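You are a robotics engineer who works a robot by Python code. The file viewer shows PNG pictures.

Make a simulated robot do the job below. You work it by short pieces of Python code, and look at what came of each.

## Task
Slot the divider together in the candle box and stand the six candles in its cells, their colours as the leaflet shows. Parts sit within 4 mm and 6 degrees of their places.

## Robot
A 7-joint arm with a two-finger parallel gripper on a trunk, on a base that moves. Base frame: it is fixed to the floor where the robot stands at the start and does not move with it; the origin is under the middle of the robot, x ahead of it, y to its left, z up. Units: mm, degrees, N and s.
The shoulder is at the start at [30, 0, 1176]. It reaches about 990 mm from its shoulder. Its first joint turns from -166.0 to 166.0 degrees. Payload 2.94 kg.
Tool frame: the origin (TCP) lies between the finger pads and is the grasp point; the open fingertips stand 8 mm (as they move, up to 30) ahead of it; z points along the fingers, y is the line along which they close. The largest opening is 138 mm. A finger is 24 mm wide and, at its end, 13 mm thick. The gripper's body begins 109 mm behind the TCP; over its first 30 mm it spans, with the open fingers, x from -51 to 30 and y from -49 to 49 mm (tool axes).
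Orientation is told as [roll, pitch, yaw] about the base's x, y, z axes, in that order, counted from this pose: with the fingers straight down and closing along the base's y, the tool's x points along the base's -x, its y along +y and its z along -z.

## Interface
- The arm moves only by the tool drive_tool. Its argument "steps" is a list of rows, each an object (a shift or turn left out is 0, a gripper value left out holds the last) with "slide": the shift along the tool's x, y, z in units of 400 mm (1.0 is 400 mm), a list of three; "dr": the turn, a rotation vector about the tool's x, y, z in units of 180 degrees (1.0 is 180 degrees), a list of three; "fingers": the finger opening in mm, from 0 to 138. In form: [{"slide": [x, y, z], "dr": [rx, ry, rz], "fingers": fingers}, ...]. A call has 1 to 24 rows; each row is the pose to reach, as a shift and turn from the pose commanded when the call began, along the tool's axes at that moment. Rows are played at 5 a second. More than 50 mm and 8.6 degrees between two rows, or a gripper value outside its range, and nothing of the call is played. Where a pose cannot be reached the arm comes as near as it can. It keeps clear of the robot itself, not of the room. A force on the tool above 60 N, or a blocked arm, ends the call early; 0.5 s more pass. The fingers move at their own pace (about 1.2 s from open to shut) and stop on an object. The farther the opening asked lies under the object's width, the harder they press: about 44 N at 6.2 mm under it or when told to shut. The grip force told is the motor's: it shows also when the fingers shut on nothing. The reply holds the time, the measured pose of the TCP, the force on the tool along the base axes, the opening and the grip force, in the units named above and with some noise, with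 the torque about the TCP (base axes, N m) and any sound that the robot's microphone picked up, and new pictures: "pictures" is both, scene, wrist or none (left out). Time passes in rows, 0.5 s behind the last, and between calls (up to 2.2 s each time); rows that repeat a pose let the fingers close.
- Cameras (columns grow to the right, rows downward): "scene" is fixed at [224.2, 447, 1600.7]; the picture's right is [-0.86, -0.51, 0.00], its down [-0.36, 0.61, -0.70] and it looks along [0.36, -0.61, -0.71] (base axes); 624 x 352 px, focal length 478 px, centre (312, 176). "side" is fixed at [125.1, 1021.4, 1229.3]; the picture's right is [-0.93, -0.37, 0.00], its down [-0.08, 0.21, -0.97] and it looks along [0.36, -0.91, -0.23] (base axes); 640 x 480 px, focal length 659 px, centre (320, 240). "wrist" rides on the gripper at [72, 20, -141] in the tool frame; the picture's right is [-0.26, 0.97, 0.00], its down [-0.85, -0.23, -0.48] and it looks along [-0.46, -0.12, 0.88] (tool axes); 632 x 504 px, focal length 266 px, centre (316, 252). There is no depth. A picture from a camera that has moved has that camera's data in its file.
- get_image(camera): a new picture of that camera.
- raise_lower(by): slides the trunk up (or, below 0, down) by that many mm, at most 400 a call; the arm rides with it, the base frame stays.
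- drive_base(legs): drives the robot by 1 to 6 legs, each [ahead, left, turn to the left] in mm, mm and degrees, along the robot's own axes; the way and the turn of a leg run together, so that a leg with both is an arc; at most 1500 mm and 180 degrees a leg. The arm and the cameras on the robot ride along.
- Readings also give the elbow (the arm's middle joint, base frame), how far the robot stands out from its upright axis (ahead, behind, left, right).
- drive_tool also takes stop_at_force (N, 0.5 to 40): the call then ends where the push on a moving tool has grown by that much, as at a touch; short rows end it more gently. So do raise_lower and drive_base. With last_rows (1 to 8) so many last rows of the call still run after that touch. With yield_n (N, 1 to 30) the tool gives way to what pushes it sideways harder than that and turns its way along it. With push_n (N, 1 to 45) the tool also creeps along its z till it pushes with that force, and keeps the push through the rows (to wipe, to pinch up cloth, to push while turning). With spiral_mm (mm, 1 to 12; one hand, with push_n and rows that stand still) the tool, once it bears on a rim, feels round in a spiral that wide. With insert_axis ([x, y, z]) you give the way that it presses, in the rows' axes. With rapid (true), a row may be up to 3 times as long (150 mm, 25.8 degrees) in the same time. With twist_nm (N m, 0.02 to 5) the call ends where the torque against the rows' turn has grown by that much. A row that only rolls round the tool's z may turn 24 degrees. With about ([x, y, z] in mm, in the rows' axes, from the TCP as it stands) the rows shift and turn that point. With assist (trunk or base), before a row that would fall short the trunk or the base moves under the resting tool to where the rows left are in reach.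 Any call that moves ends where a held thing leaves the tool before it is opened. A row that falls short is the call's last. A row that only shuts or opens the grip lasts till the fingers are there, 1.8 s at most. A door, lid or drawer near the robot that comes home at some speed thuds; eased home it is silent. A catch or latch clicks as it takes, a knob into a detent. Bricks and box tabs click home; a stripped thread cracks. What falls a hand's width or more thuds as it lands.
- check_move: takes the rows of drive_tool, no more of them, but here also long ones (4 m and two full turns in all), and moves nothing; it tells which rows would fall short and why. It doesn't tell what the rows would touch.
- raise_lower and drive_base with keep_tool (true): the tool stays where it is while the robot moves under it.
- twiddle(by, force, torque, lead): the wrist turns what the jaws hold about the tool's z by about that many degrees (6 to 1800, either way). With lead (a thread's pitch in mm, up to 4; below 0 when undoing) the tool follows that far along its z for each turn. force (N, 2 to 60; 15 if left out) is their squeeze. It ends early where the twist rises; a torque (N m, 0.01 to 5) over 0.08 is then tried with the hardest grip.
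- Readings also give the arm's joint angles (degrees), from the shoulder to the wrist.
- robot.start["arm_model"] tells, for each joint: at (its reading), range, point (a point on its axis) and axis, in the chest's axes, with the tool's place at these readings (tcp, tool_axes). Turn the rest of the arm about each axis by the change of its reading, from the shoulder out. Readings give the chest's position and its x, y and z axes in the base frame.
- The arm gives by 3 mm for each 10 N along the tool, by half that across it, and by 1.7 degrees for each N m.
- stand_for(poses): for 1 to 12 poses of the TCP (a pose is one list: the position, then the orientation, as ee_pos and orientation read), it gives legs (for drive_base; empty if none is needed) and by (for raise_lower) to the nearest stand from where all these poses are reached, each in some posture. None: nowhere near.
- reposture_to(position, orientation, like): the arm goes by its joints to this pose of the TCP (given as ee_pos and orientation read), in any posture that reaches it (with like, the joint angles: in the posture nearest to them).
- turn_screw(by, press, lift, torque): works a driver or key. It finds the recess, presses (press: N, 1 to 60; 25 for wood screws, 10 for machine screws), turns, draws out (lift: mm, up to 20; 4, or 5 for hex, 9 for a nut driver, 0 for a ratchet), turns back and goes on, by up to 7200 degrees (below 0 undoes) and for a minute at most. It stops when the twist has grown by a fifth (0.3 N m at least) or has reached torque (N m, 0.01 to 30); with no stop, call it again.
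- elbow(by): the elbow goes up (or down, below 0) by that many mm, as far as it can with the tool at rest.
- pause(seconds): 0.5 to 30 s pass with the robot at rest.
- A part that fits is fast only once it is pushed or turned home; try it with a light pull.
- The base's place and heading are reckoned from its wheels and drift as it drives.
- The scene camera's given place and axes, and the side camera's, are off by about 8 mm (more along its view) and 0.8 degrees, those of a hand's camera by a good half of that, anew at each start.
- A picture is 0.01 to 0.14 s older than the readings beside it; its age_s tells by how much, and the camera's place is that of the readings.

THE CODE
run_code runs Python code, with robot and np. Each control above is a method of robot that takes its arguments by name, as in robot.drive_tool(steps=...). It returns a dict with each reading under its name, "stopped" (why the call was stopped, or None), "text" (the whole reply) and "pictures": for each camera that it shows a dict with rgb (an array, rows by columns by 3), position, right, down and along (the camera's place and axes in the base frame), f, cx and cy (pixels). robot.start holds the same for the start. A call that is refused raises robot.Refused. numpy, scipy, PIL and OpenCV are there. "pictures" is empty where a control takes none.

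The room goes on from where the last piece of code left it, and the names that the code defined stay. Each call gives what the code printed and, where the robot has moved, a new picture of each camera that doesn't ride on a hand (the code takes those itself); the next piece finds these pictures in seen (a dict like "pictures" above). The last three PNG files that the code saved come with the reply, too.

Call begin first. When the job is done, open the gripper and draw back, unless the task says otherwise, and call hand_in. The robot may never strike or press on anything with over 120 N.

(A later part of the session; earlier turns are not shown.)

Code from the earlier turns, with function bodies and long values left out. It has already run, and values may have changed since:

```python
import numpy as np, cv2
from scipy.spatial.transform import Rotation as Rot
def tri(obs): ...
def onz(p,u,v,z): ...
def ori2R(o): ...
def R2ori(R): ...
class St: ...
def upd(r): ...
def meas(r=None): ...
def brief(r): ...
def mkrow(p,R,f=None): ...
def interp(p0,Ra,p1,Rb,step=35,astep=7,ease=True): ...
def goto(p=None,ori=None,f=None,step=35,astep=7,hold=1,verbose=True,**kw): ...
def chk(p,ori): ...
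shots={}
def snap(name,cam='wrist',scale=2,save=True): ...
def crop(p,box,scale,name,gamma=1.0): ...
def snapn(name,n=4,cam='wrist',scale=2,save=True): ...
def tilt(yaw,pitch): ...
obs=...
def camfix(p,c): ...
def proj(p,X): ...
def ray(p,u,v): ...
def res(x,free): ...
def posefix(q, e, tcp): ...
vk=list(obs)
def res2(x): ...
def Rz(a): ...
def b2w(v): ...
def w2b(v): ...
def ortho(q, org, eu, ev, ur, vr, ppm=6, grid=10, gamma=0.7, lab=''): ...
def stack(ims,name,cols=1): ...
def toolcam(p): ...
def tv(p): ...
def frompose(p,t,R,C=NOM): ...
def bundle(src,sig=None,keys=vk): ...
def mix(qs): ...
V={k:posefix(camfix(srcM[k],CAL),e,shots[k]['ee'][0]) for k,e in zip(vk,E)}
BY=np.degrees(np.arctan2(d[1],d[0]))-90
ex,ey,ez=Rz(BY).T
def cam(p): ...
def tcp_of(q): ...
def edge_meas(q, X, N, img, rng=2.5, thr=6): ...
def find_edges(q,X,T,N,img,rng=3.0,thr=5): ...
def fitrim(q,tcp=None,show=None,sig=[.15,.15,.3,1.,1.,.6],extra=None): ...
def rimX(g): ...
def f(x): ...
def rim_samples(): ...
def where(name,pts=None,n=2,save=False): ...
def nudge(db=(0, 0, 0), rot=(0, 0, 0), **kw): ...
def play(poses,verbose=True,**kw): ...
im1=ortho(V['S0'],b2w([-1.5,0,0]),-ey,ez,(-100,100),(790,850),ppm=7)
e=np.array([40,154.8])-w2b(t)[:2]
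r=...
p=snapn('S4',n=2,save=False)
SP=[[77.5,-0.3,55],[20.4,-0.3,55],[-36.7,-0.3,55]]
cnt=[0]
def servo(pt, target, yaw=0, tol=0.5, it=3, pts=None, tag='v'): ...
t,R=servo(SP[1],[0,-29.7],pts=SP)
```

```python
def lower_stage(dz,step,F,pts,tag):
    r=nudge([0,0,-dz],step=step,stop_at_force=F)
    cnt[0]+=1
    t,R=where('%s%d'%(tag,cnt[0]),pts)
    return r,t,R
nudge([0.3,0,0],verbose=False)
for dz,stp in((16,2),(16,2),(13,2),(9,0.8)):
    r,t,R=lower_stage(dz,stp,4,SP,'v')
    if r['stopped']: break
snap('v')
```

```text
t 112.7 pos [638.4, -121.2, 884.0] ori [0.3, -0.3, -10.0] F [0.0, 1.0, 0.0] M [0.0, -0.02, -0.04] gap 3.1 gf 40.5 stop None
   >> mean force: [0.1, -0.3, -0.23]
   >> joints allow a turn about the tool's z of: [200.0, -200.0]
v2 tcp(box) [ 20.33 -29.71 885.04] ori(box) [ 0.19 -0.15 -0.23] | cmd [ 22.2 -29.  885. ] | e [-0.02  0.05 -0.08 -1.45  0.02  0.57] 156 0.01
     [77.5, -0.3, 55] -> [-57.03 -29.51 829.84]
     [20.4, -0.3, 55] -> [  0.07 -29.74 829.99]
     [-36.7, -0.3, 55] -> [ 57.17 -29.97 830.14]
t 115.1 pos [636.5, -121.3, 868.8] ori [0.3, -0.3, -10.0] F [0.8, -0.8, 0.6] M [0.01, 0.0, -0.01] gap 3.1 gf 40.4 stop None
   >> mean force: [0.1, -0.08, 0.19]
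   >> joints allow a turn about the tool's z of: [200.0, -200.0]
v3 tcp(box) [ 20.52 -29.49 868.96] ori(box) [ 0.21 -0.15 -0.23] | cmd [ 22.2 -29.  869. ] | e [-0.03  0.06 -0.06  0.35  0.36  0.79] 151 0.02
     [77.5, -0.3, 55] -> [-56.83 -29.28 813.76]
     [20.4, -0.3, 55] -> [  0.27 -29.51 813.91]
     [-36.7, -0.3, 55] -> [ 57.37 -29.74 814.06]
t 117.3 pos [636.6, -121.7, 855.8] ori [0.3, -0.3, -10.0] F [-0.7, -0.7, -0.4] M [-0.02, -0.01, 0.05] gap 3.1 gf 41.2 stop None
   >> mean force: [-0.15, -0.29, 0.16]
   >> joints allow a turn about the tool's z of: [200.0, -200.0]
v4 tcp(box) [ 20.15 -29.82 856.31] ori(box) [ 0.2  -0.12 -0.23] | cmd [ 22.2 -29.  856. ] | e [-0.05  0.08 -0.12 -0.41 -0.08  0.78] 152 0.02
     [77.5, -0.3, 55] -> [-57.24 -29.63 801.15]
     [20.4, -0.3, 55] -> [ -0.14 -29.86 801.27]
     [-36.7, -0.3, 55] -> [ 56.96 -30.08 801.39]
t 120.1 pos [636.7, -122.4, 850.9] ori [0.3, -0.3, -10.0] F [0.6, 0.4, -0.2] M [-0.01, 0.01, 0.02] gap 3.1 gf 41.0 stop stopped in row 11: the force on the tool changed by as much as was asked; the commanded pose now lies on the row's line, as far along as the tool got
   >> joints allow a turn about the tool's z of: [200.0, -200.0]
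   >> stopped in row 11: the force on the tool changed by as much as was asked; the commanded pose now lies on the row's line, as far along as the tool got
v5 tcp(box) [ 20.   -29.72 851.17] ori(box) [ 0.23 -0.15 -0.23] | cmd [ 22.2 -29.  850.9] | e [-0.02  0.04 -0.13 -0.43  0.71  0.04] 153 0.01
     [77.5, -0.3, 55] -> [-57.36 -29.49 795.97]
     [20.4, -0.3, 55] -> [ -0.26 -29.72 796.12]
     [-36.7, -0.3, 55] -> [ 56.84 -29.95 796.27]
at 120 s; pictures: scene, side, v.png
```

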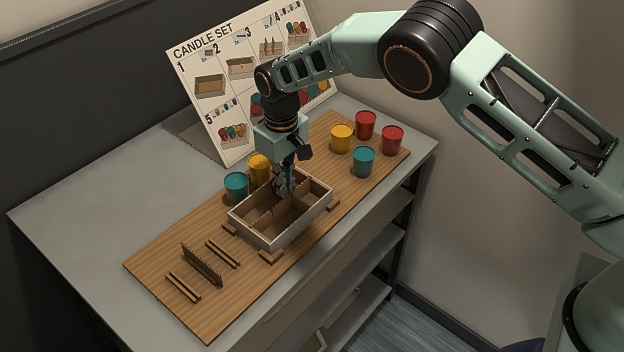

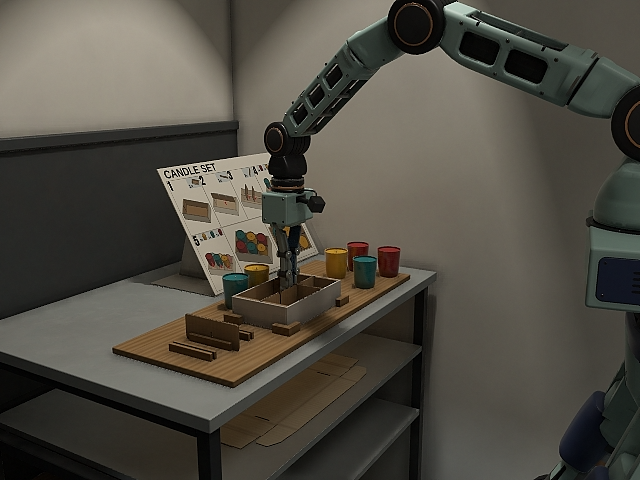

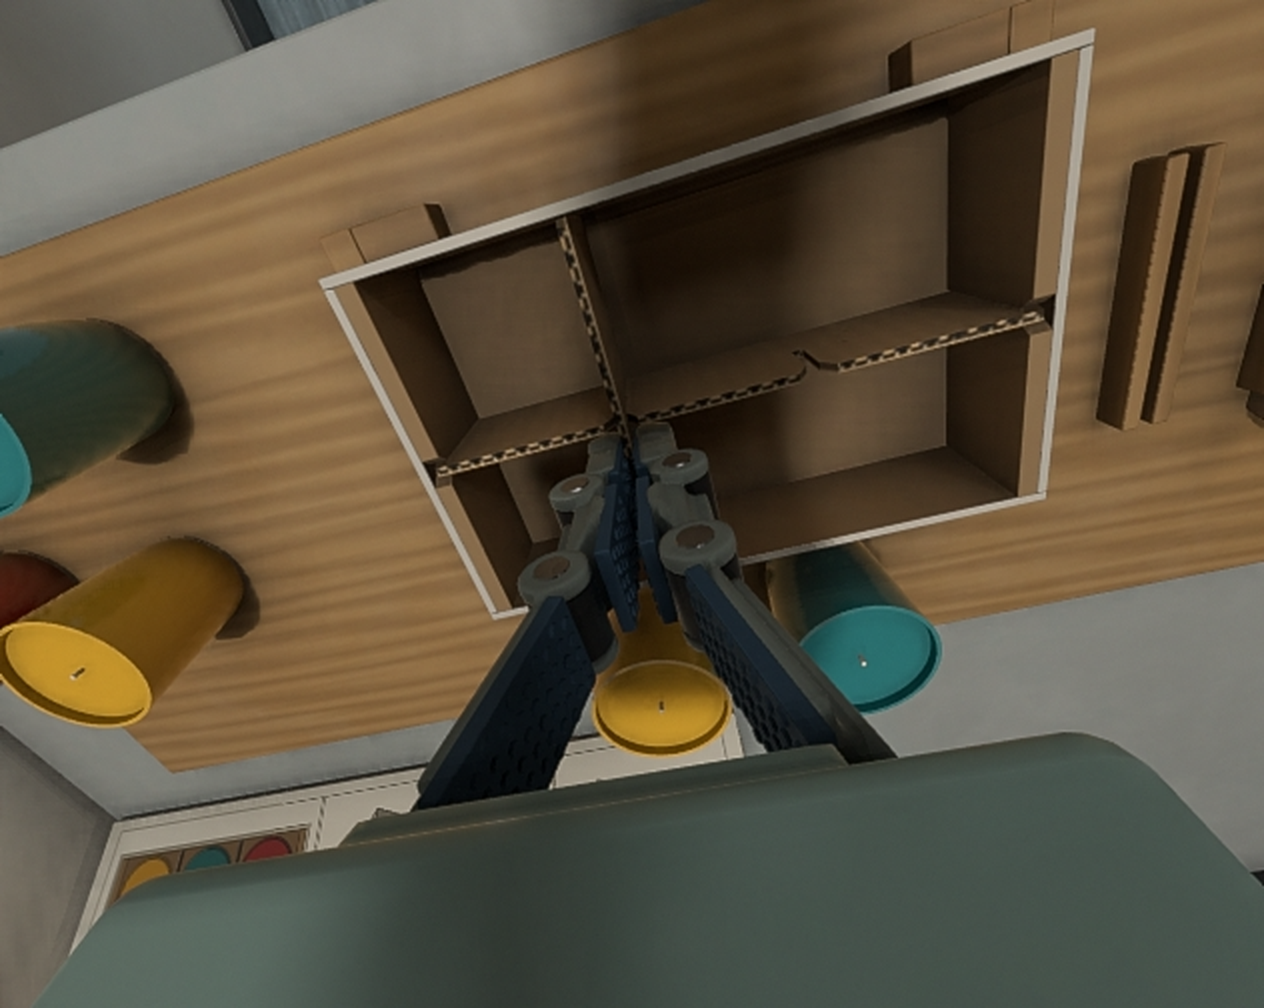

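```python
goto(f=22,hold=5)
r=nudge([0,0,35],step=7,stop_at_force=5)
assert not r['stopped']
nudge([0,0,35],verbose=False,hold=0)
goto(b2w([41.7,205.5,920]),[0,0,BY],verbose=False,hold=0)
goto(b2w([41.7,205.5,880]),[0,0,BY],step=15,hold=3)
t,R=servo([0,0,0],[40,205.1],tol=0.8)
r=nudge([0,0,-32],step=8,stop_at_force=6)
t,R=servo([0,0,0],[40,205.1],tol=0.6)
p=shots['v%d'%cnt[0]]
stack([ortho(tv(p),[0,0,w2b(t)[2]-837],[0,-1,0],[-1,0,0],(-30,30),(-90,50),ppm=6)],'o1',1)
snap('v')
```

```text
t 121.7 pos [636.7, -122.4, 850.9] ori [0.3, -0.3, -10.0] F [-0.3, 0.3, -0.4] M [-0.04, 0.02, -0.04] gap 21.8 gf 0.2 stop None
   >> mean force: [0.11, 0.14, 0.07]
   >> joints allow a turn about the tool's z of: [200.0, -200.0]
t 123.7 pos [637.0, -121.0, 885.0] ori [0.3, -0.3, -10.0] F [0.2, 0.0, 0.3] M [0.0, 0.02, 0.0] gap 21.8 gf 0.5 stop None
   >> mean force: [-0.11, -0.01, 0.36]
   >> joints allow a turn about the tool's z of: [200.0, -200.0]
t 127.9 pos [697.6, 106.2, 880.3] ori [0.3, -0.3, -10.0] F [-1.0, 0.2, -0.9] M [0.03, 0.03, -0.03] gap 21.8 gf 0.1 stop None
   >> mean force: [0.01, 0.1, -0.2]
   >> joints allow a turn about the tool's z of: [170.0, -200.0]
v6 tcp(box) [ 39.93 204.73 880.06] ori(box) [ 0.3  -0.2  -0.19] | cmd [ 41.7 205.5 880. ] | e [ 0.02  0.02 -0.08 -0.62 -0.23 -0.03] 114 0.01
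   err [0.07 0.37] [-0.3   0.2   0.19]
t 129.8 pos [695.8, 106.1, 848.4] ori [0.3, -0.3, -10.0] F [-0.1, 0.0, -0.6] M [0.02, 0.0, -0.01] gap 21.8 gf 0.1 stop None
   >> mean force: [0.31, -0.21, 0.04]
   >> joints allow a turn about the tool's z of: [170.0, -200.0]
v7 tcp(box) [ 40.12 204.46 848.11] ori(box) [ 0.28 -0.17 -0.21] | cmd [ 41.7 205.5 848. ] | e [ 0.   -0.   -0.09  0.11 -0.02  0.09] 91 0.01
   err [-0.12  0.64] [-0.28  0.18  0.21]
v8 tcp(box) [ 40.1  204.45 848.25] ori(box) [ 0.28 -0.17 -0.2 ] | cmd [ 41.61 206.01 848.  ] | e [ 0.    0.01 -0.09  0.09 -0.03  0.14] 91 0.0
   err [-0.1   0.65] [-0.28  0.17  0.2 ]
v9 tcp(box) [ 40.55 204.99 847.92] ori(box) [ 0.26 -0.22 -0.19] | cmd [ 41.53 206.53 848.  ] | e [-0.01  0.02 -0.13  0.2   0.24  0.47] 90 0.0
   err [-0.55  0.11] [-0.26  0.22  0.18]
at 132 s; pictures: scene, side, o1.png, v.png
```

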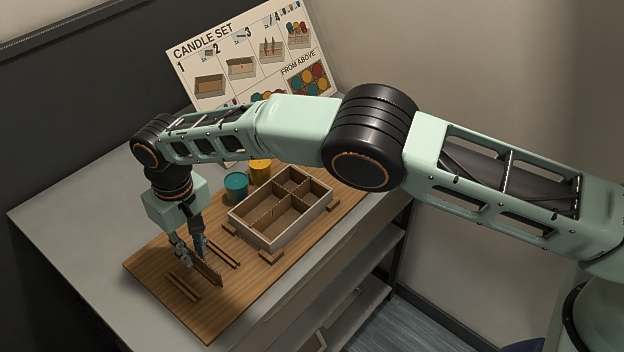

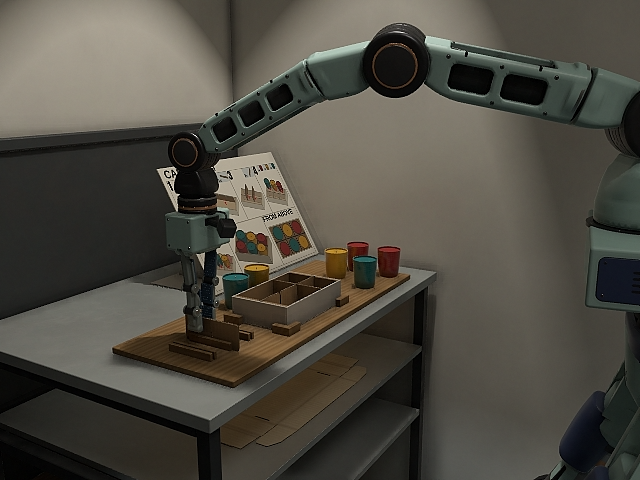

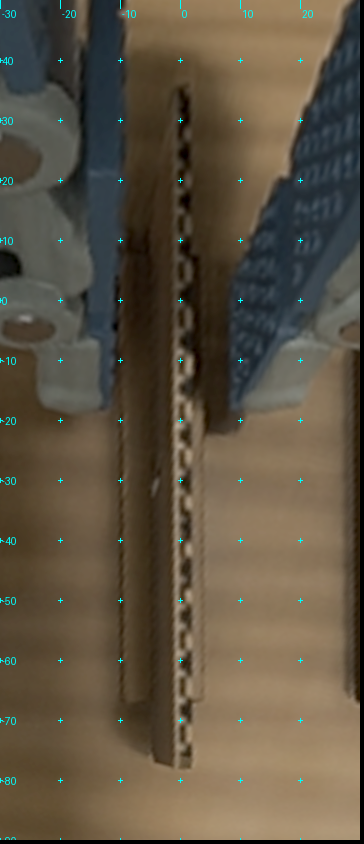

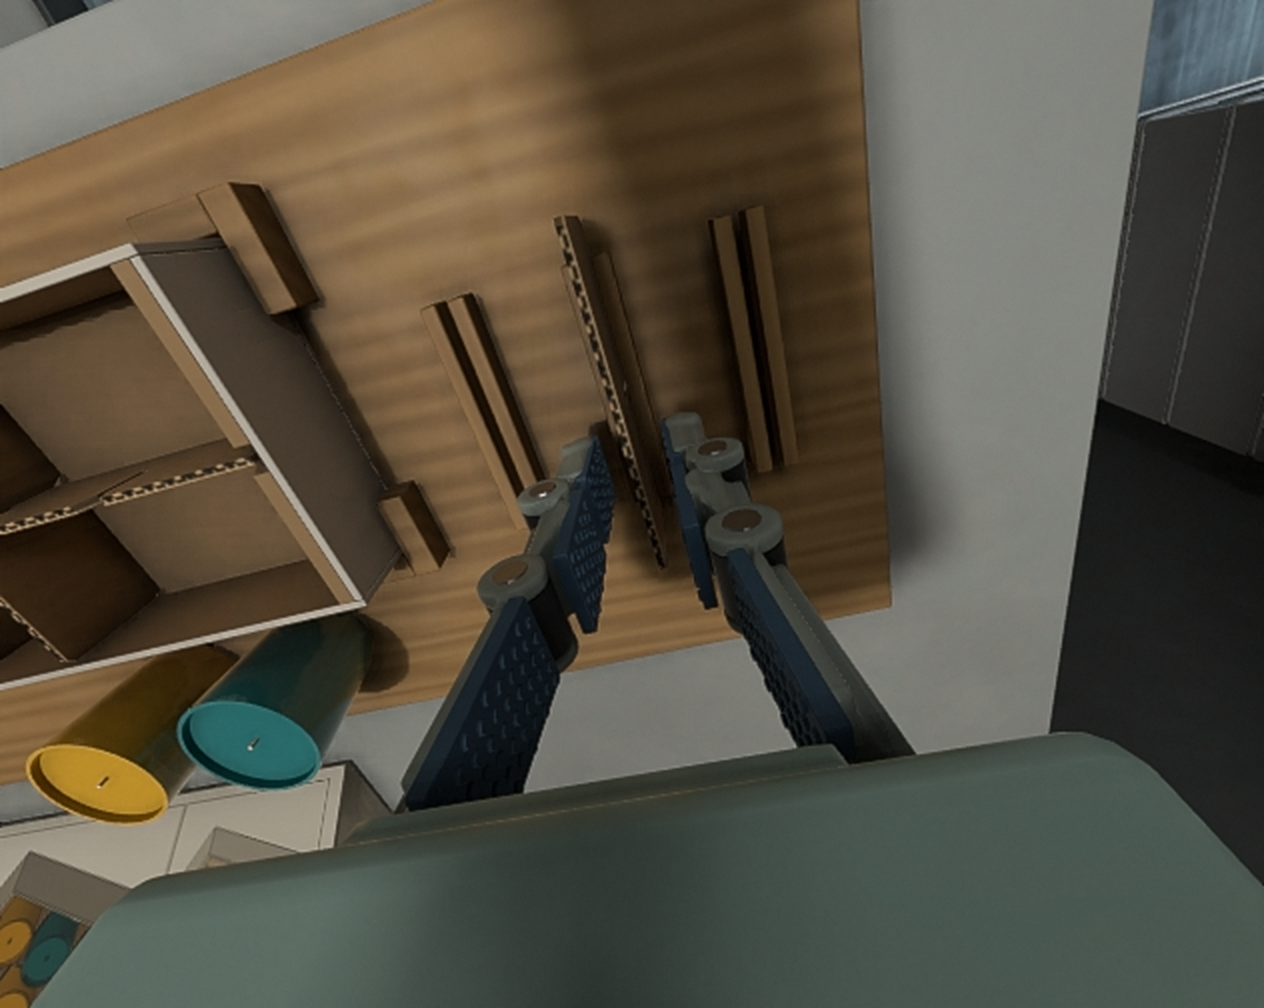

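```python
goto(f=8,hold=3,verbose=False);r=goto(f=0,hold=5)
assert 1<r['finger_gap']<5
r=nudge([0,0,20],step=4,stop_at_force=12)
assert not r['stopped']
nudge([0,0,70],step=20,verbose=False)
p=snapn('S5',n=2,save=False)
stack([ortho(tv(shots[k]),[0,0,10.7],[0,-1,0],[-1,0,0],(-30,30),(-90,50),ppm=6) for k in('S4','S5')],'o1',2)
SP=[[78,-0.3,55],[20.9,-0.3,55],[-36.2,-0.3,55]]
goto(b2w([22.6,30.8,938]),[0,0,BY],verbose=False)
goto(b2w([22.6,30.8,901]),[0,0,BY],step=10,hold=3)
t,R=servo(SP[1],[0,30.0],pts=SP)
snap('v')
```

```text
t 134.6 pos [695.9, 106.0, 847.5] ori [0.3, -0.3, -10.0] F [-0.7, -0.6, 0.9] M [0.0, 0.03, 0.02] gap 2.6 gf 41.2 stop None
   >> mean force: [0.04, 0.06, -0.01]
   >> joints allow a turn about the tool's z of: [170.0, -200.0]
t 136.4 pos [697.4, 107.3, 866.9] ori [0.3, -0.3, -10.0] F [0.3, 0.3, 0.0] M [-0.01, 0.03, -0.02] gap 2.6 gf 40.9 stop None
   >> mean force: [-0.51, -0.24, 0.0]
   >> joints allow a turn about the tool's z of: [170.0, -200.0]
t 141.5 pos [646.6, -62.6, 902.0] ori [-0.1, 0.0, -10.1] F [1.1, 0.9, 0.1] M [0.04, 0.0, -0.01] gap 2.6 gf 40.3 stop None
   >> mean force: [-0.01, -0.11, 0.41]
   >> joints allow a turn about the tool's z of: [200.0, -200.0]
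v10 tcp(box) [ 20.82  30.1  901.06] ori(box) [-0.02 -0.01 -0.23] | cmd [ 22.6  30.8 901. ] | e [ 0.05 -0.02 -0.1  -0.08 -0.11 -0.37] 157 0.01
     [78, -0.3, 55] -> [-57.17  30.1  846.06]
     [20.9, -0.3, 55] -> [ -0.07  29.87 846.06]
     [-36.2, -0.3, 55] -> [ 57.03  29.64 846.07]
   err [0.07 0.13] [0.02 0.01 0.23]
at 142 s; pictures: scene, side, o1.png, v.png
```

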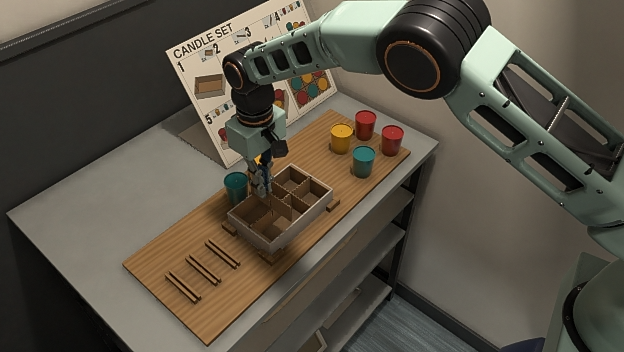

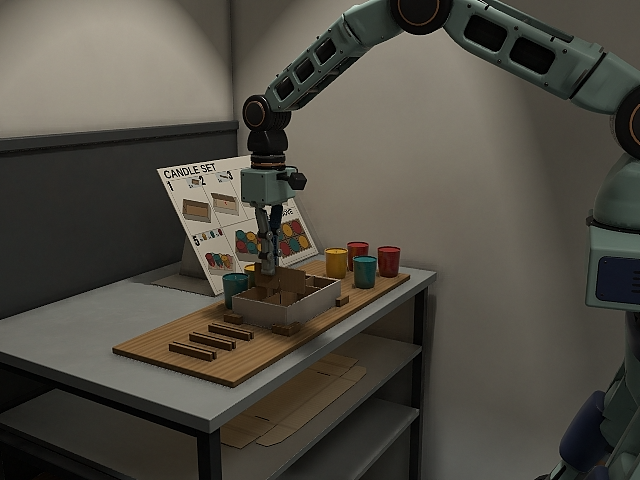

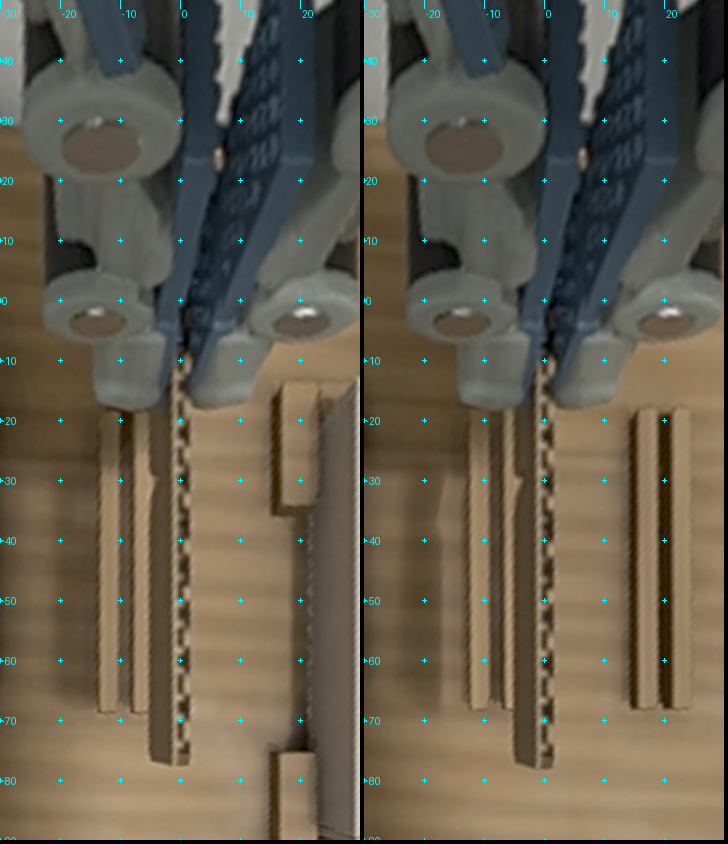

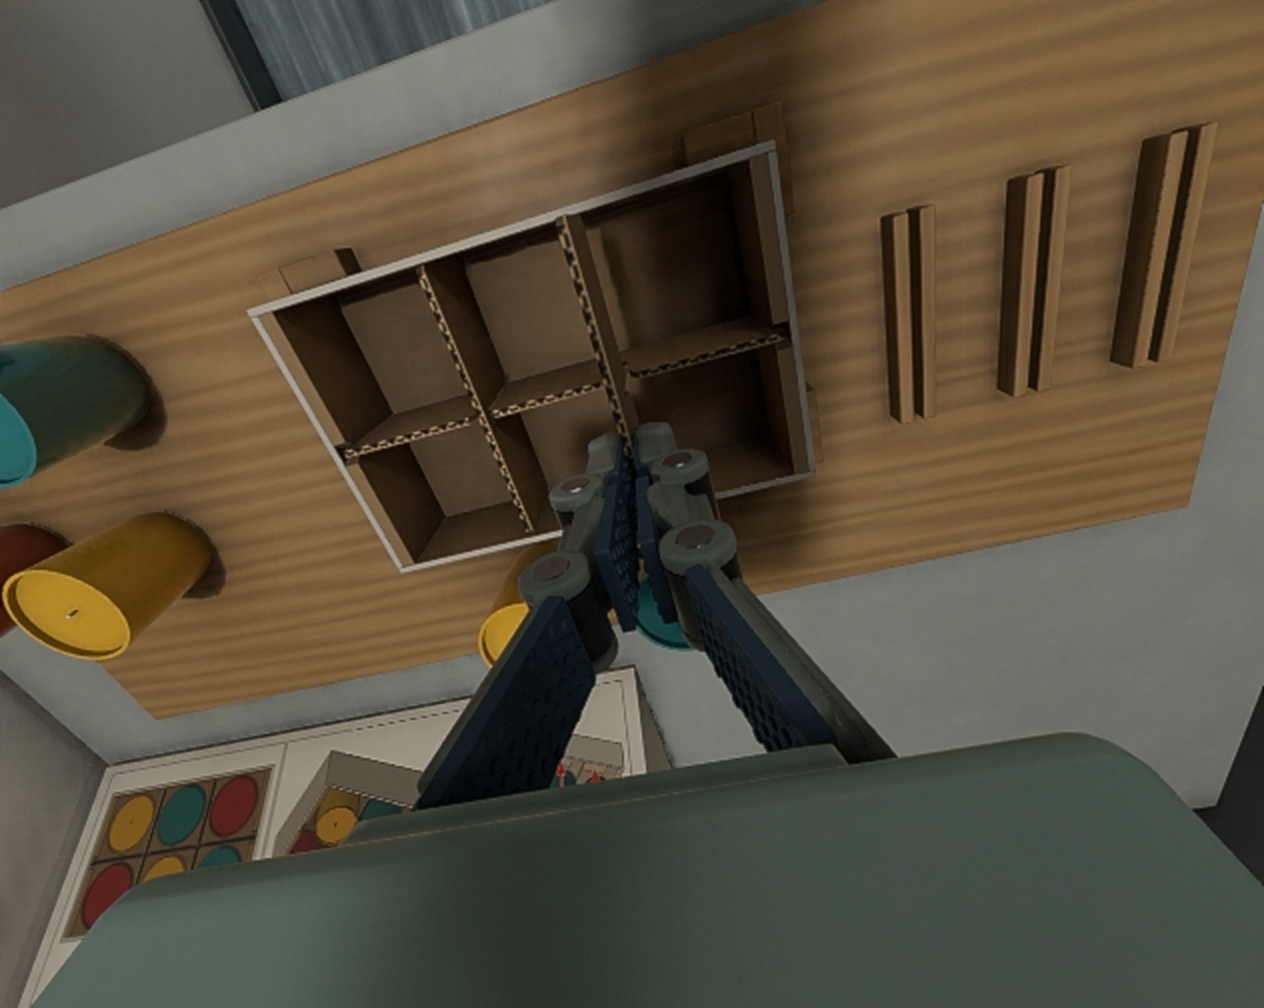

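```python
for dz,stp in((16,2),(16,2),(13,2),(9,0.8)):
    r,t,R=lower_stage(dz,stp,4,SP,'v')
    if r['stopped']: break
zb=w2b(t+R@np.array(SP[1]))[2];print(zb)
if zb<797.2:
    goto(f=22,hold=5)
    r=nudge([0,0,35],step=7,stop_at_force=5)
    assert not r['stopped']
    nudge([0,0,25],verbose=False,hold=0)
    goto(b2w([15,-15,905]),[0,0,BY],f=138,hold=8)
    where('D1',save=True)
    stack([ortho(V['D1'],b2w([0,0,840]),-ey,ex,(-105,105),(-70,70),ppm=6)],'o1')
```

```text
t 143.9 pos [647.1, -61.7, 884.8] ori [-0.1, 0.0, -10.1] F [0.4, 0.2, -0.1] M [-0.01, 0.0, -0.02] gap 2.6 gf 40.5 stop None
   >> mean force: [0.37, -0.05, -0.02]
   >> joints allow a turn about the tool's z of: [200.0, -200.0]
v11 tcp(box) [ 20.57  30.41 884.58] ori(box) [-0.04  0.01 -0.23] | cmd [ 22.6  30.8 885. ] | e [ 0.01 -0.01 -0.05 -0.16 -0.47  0.32] 155 0.0
     [78, -0.3, 55] -> [-57.45  30.38 829.59]
     [20.9, -0.3, 55] -> [ -0.35  30.15 829.58]
     [-36.2, -0.3, 55] -> [ 56.75  29.92 829.57]
t 146.3 pos [645.1, -63.8, 868.3] ori [-0.1, 0.1, -10.1] F [-0.1, -0.7, -0.6] M [-0.01, 0.03, 0.0] gap 2.6 gf 40.7 stop None
   >> mean force: [-0.18, -0.12, -0.38]
   >> joints allow a turn about the tool's z of: [200.0, -200.0]
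v12 tcp(box) [ 20.36  29.79 868.49] ori(box) [-0.02  0.05 -0.22] | cmd [ 22.6  30.8 869. ] | e [ 0.01 -0.01 -0.04  0.13  0.39  0.48] 150 0.01
     [78, -0.3, 55] -> [-57.68  29.77 813.55]
     [20.9, -0.3, 55] -> [ -0.58  29.55 813.51]
     [-36.2, -0.3, 55] -> [ 56.52  29.32 813.46]
t 148.5 pos [646.7, -64.7, 855.4] ori [-0.1, 0.1, -10.1] F [-0.1, 0.7, 0.5] M [-0.01, 0.01, 0.01] gap 2.6 gf 40.8 stop None
   >> mean force: [-0.17, 0.03, 0.19]
   >> joints allow a turn about the tool's z of: [200.0, -200.0]
v13 tcp(box) [ 20.61  29.5  856.02] ori(box) [-0.01  0.06 -0.22] | cmd [ 22.6  30.8 856. ] | e [ 0.06 -0.04 -0.07 -0.73  0.93  0.14] 152 0.01
     [78, -0.3, 55] -> [-57.45  29.49 801.11]
     [20.9, -0.3, 55] -> [ -0.35  29.27 801.04]
     [-36.2, -0.3, 55] -> [ 56.75  29.05 800.98]
t 151.3 pos [646.5, -63.9, 850.3] ori [-0.1, 0.0, -10.1] F [0.3, -0.7, 1.0] M [0.03, -0.04, -0.02] gap 2.6 gf 41.0 stop stopped in row 11: the force on the tool changed by as much as was asked; the commanded pose now lies on the row's line, as far along as the tool got
   >> joints allow a turn about the tool's z of: [200.0, -200.0]
   >> stopped in row 11: the force on the tool changed by as much as was asked; the commanded pose now lies on the row's line, as far along as the tool got
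v14 tcp(box) [ 20.75  29.69 850.97] ori(box) [-0.03  0.03 -0.22] | cmd [ 22.6  30.8 850.3] | e [ 0.06 -0.   -0.03  0.15  0.98  0.25] 152 0.01
     [78, -0.3, 55] -> [-57.28  29.67 796.01]
     [20.9, -0.3, 55] -> [ -0.18  29.45 795.98]
     [-36.2, -0.3, 55] -> [ 56.92  29.22 795.96]
795.9829669516824
t 152.8 pos [646.5, -63.9, 850.3] ori [-0.1, 0.0, -10.1] F [0.2, -0.1, -0.4] M [0.05, 0.0, -0.02] gap 22.0 gf 0.0 stop None
   >> mean force: [-0.24, -0.05, -0.03]
   >> joints allow a turn about the tool's z of: [200.0, -200.0]
t 154.9 pos [647.2, -63.2, 885.2] ori [-0.1, 0.0, -10.1] F [-0.6, 0.6, 0.5] M [-0.03, 0.03, 0.02] gap 22.0 gf 0.1 stop None
   >> mean force: [-0.3, 0.2, -0.04]
   >> joints allow a turn about the tool's z of: [200.0, -200.0]
t 157.9 pos [630.8, -107.8, 905.3] ori [0.1, 0.0, -10.0] F [0.1, 0.0, 0.4] M [-0.01, -0.03, 0.02] gap 138.0 gf 0.0 stop None
   >> mean force: [-0.16, 0.01, -0.06]
   >> joints allow a turn about the tool's z of: [200.0, -200.0]
D1 tcp(box) [ 12.25 -15.88 905.41] ori(box) [ 0.08 -0.01 -0.26] | cmd [ 15. -15. 905.] | e [ 0.04  0.02 -0.15 -0.64  1.11 -0.06] 165 0.0
at 158 s; pictures: scene, side, D1.png, o1.png
```

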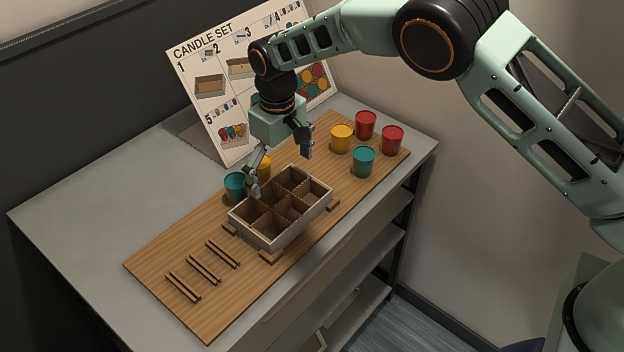

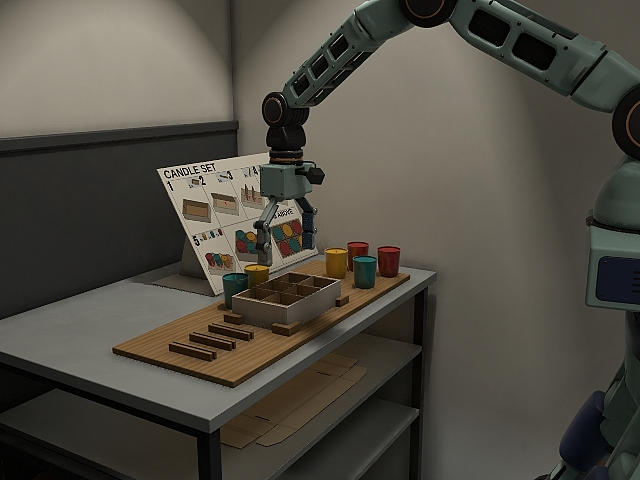

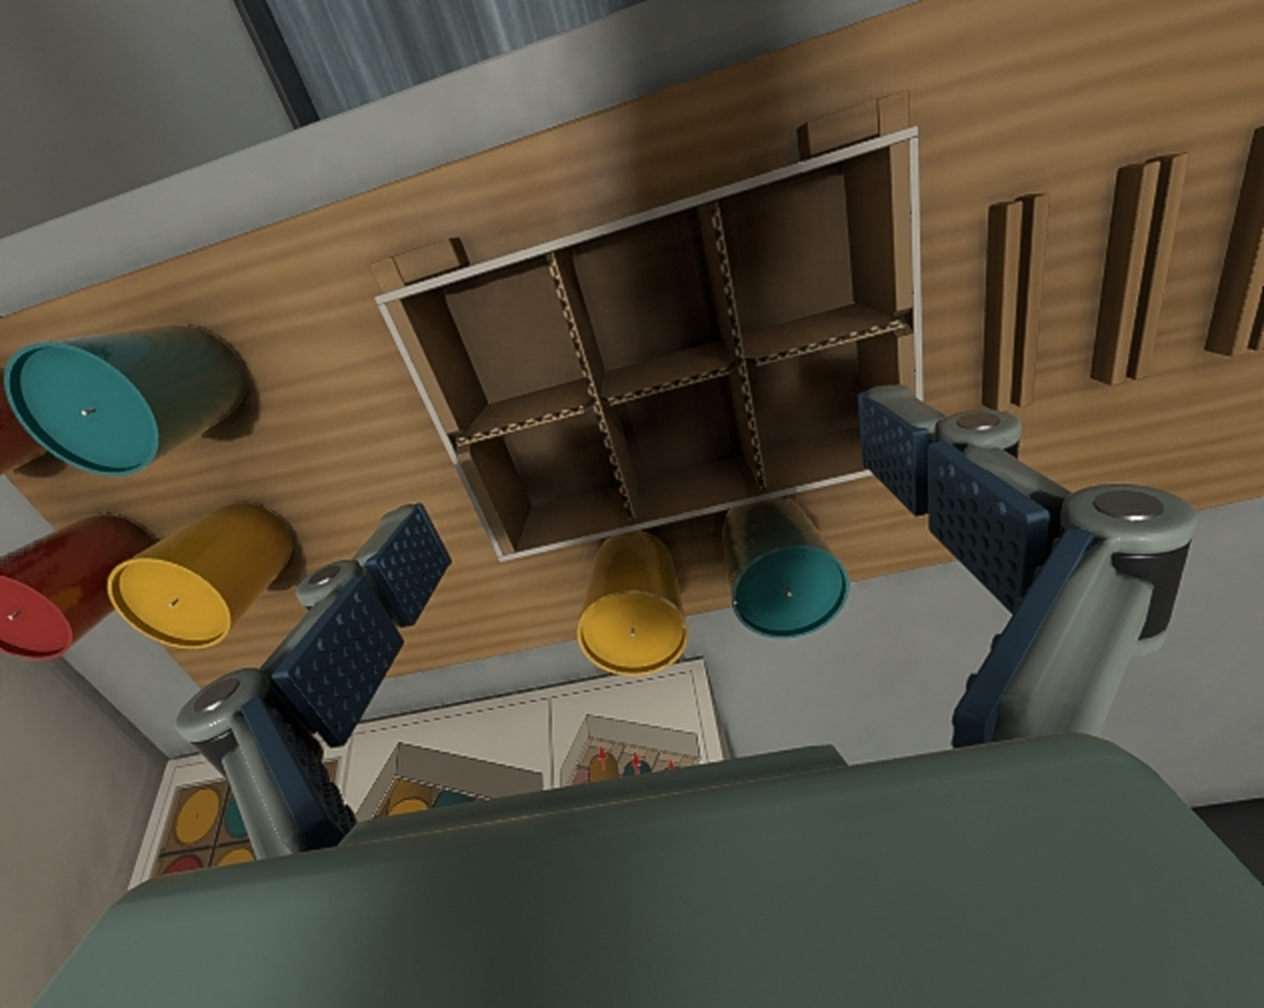

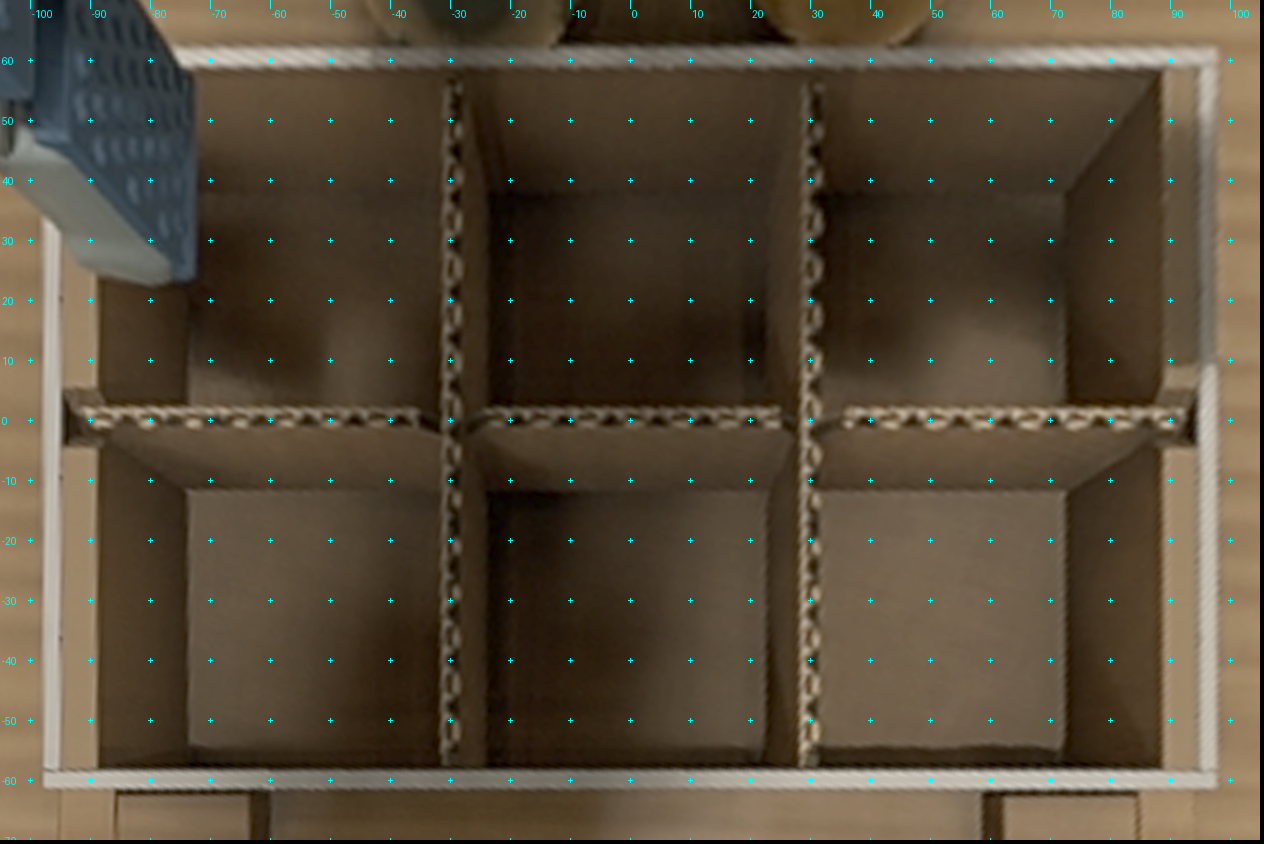

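```python
goto(b2w([0,-200,915]),[0,0,BY-45],hold=3)
where('K1',save=True)
goto(b2w([0,-250,915]),[0,0,BY],hold=3)
where('K2',save=True)
```

```text
t 160.2 pos [583.2, -287.9, 914.9] ori [0.2, -0.1, -55.1] F [0.2, -0.7, -0.3] M [-0.03, -0.01, -0.03] gap 138.0 gf 0.1 stop None
   >> mean force: [0.04, 0.03, -0.08]
   >> joints allow a turn about the tool's z of: [170.0, -220.0]
K1 tcp(box) [  -3.32 -201.02  914.88] ori(box) [  0.12  -0.11 -45.26] | cmd [   0. -200.  915.] | e [ 0.01  0.02 -0.04 -0.32  0.79 -0.04] 58 0.0
t 162.5 pos [577.3, -336.1, 915.2] ori [0.1, 0.1, -9.9] F [0.1, -1.1, 0.2] M [0.01, -0.01, 0.02] gap 138.0 gf 0.1 stop None
   >> mean force: [-0.11, -0.3, -0.28]
   >> joints allow a turn about the tool's z of: [220.0, -170.0]
K2 tcp(box) [  -2.5  -250.47  914.63] ori(box) [ 0.13  0.1  -0.14] | cmd [  -0. -250.  915.] | e [ 0.04  0.02 -0.07 -0.78  0.39  0.1 ] 77 0.02
at 163 s; pictures: scene, side, K1.png, K2.png
```

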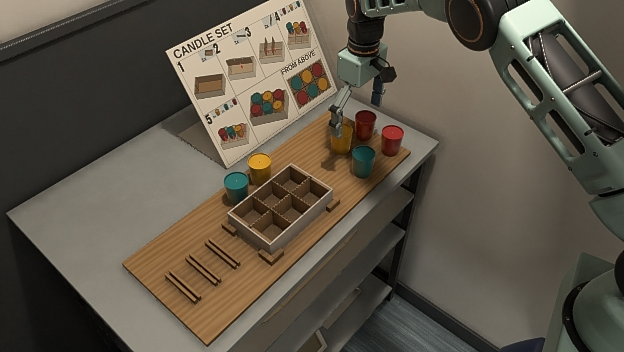

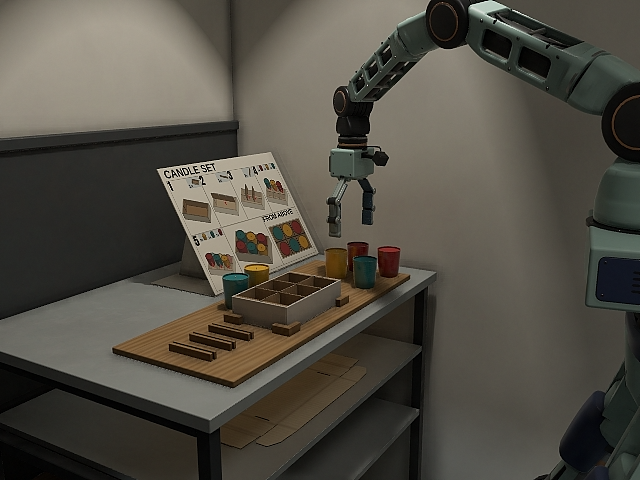

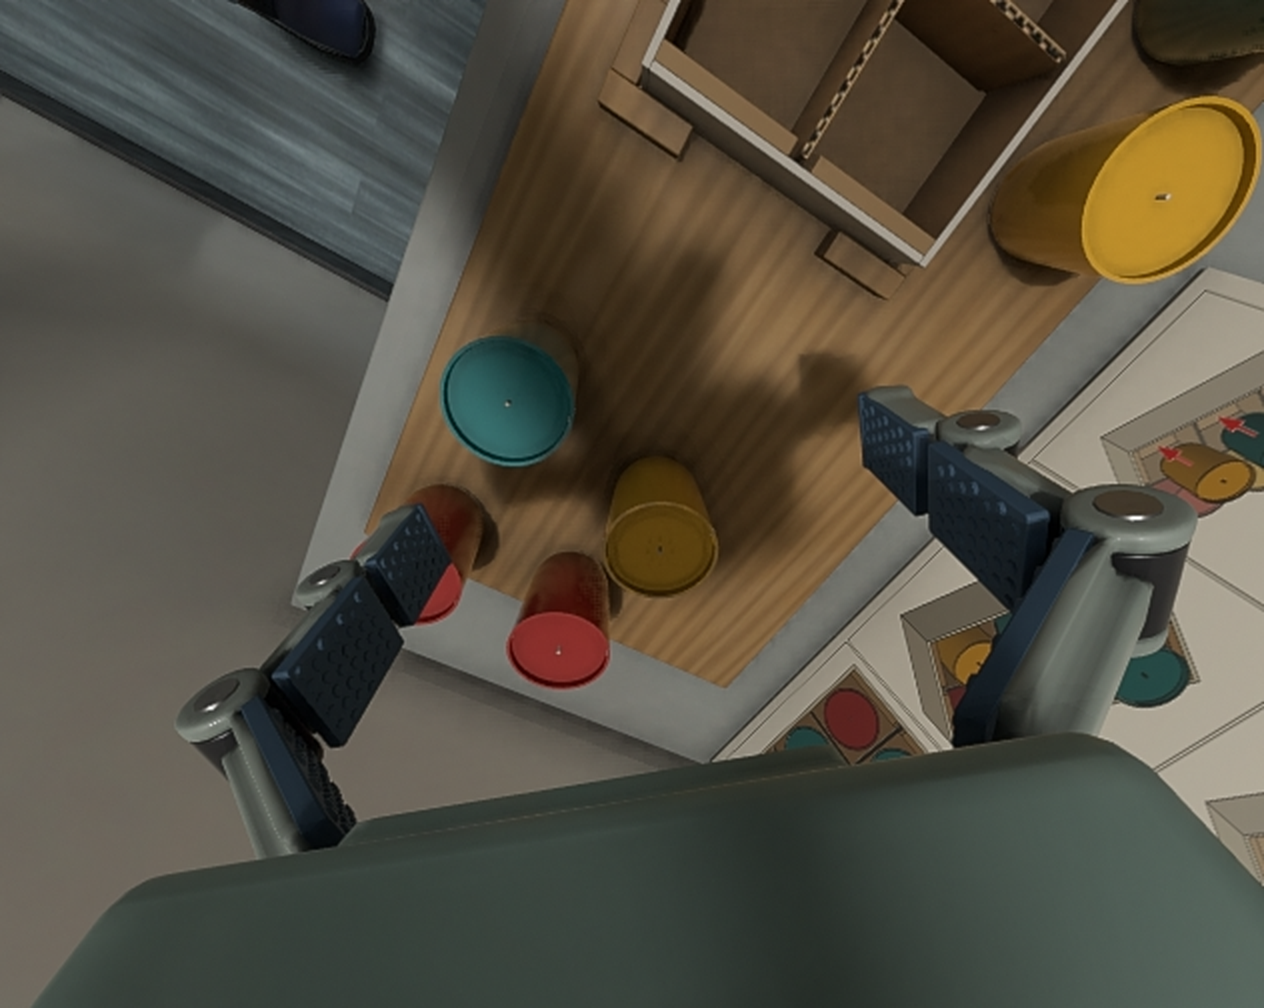

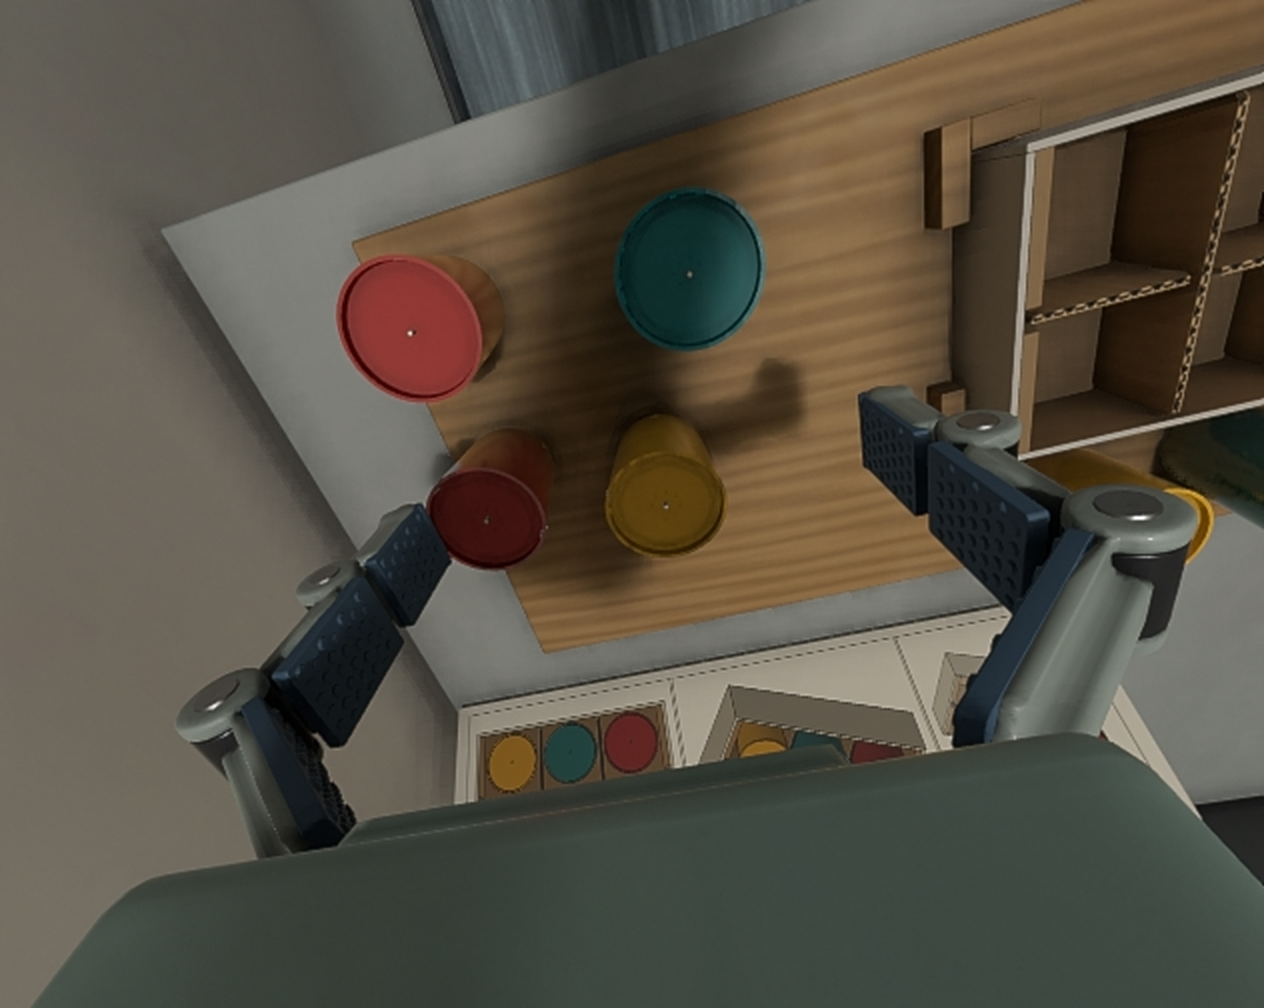

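```python
for k in vk:
    try: V[k]=fitrim(cam(k))[0]
    except Exception as ex_: print(k,ex_)
wk={'t1':{'K1':(507,403),'K2':(690,274),'D1':(85,413),'a1':(349,444),'b1':(65,441)},
'y1':{'K1':(660,549),'K2':(666,507),'D1':(172,604),'b1':(157,627),'b3':(1246,455)},
'r1':{'K2':(411,333),'a1':(211,471)},
'r2':{'K1':(558,653),'K2':(486,521),'D1':(11,617),'a1':(273,566)},
'y2':{k:o['y2'] for k,o in obs.items() if 'y2' in o},'t2':{k:o['t2'] for k,o in obs.items() if 't2' in o}}
CP={}
for n,o in wk.items():
    X,rs=tri([(V[k],u/2,v/2) for k,(u,v) in o.items()]);CP[n]=w2b(X);print(n,CP[n],rs)
ims=[]
for n,k in(('r1','K2'),('t1','K2'),('r2','K1'),('t2','b3'),('t2','L9'),('y2','K1'),('y2','S2'),('y1','d3')):
    ims.append(ortho(V[k],b2w([*CP[n][:2],855]),-ey,ex,(-35,35),(-35,35),ppm=6,lab=n+k))
stack(ims,'o1',4)
ims=[]
for n,k in(('y1','d3'),('y2','S2'),('y1','v5'),('t2','d1')):
    c=b2w([*CP[n][:2],0]);d=c-V[k]['position'];d[2]=0;d/=np.linalg.norm(d)
    ims.append(ortho(V[k],c,np.cross(d,ez),ez,(-35,35),(770,880),ppm=6,lab=n+k))
stack(ims,'o2',4)
```

```text
t1 [ -53.44 -217.67  855.61] [0.3, 0.2, 0.3, 0.1, 0.3]
y1 [  35.48 -248.07  854.61] [1.1, 0.3, 0.7, 0.4, 0.6]
r1 [ -61.   -322.14  855.67] [0.1, 0.1]
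r2 [  21.25 -326.44  856.19] [0.2, 0.3, 0.4, 0.8]
y2 [108.65 -44.68 855.16] [1.0, 0.4, 0.2, 0.2, 0.5, 1.2, 0.2]
t2 [103.98  30.64 855.62] [0.4, 0.5, 0.4, 0.3, 1.7, 0.1, 0.5, 0.3]
at 163 s; pictures: o1.png, o2.png
```

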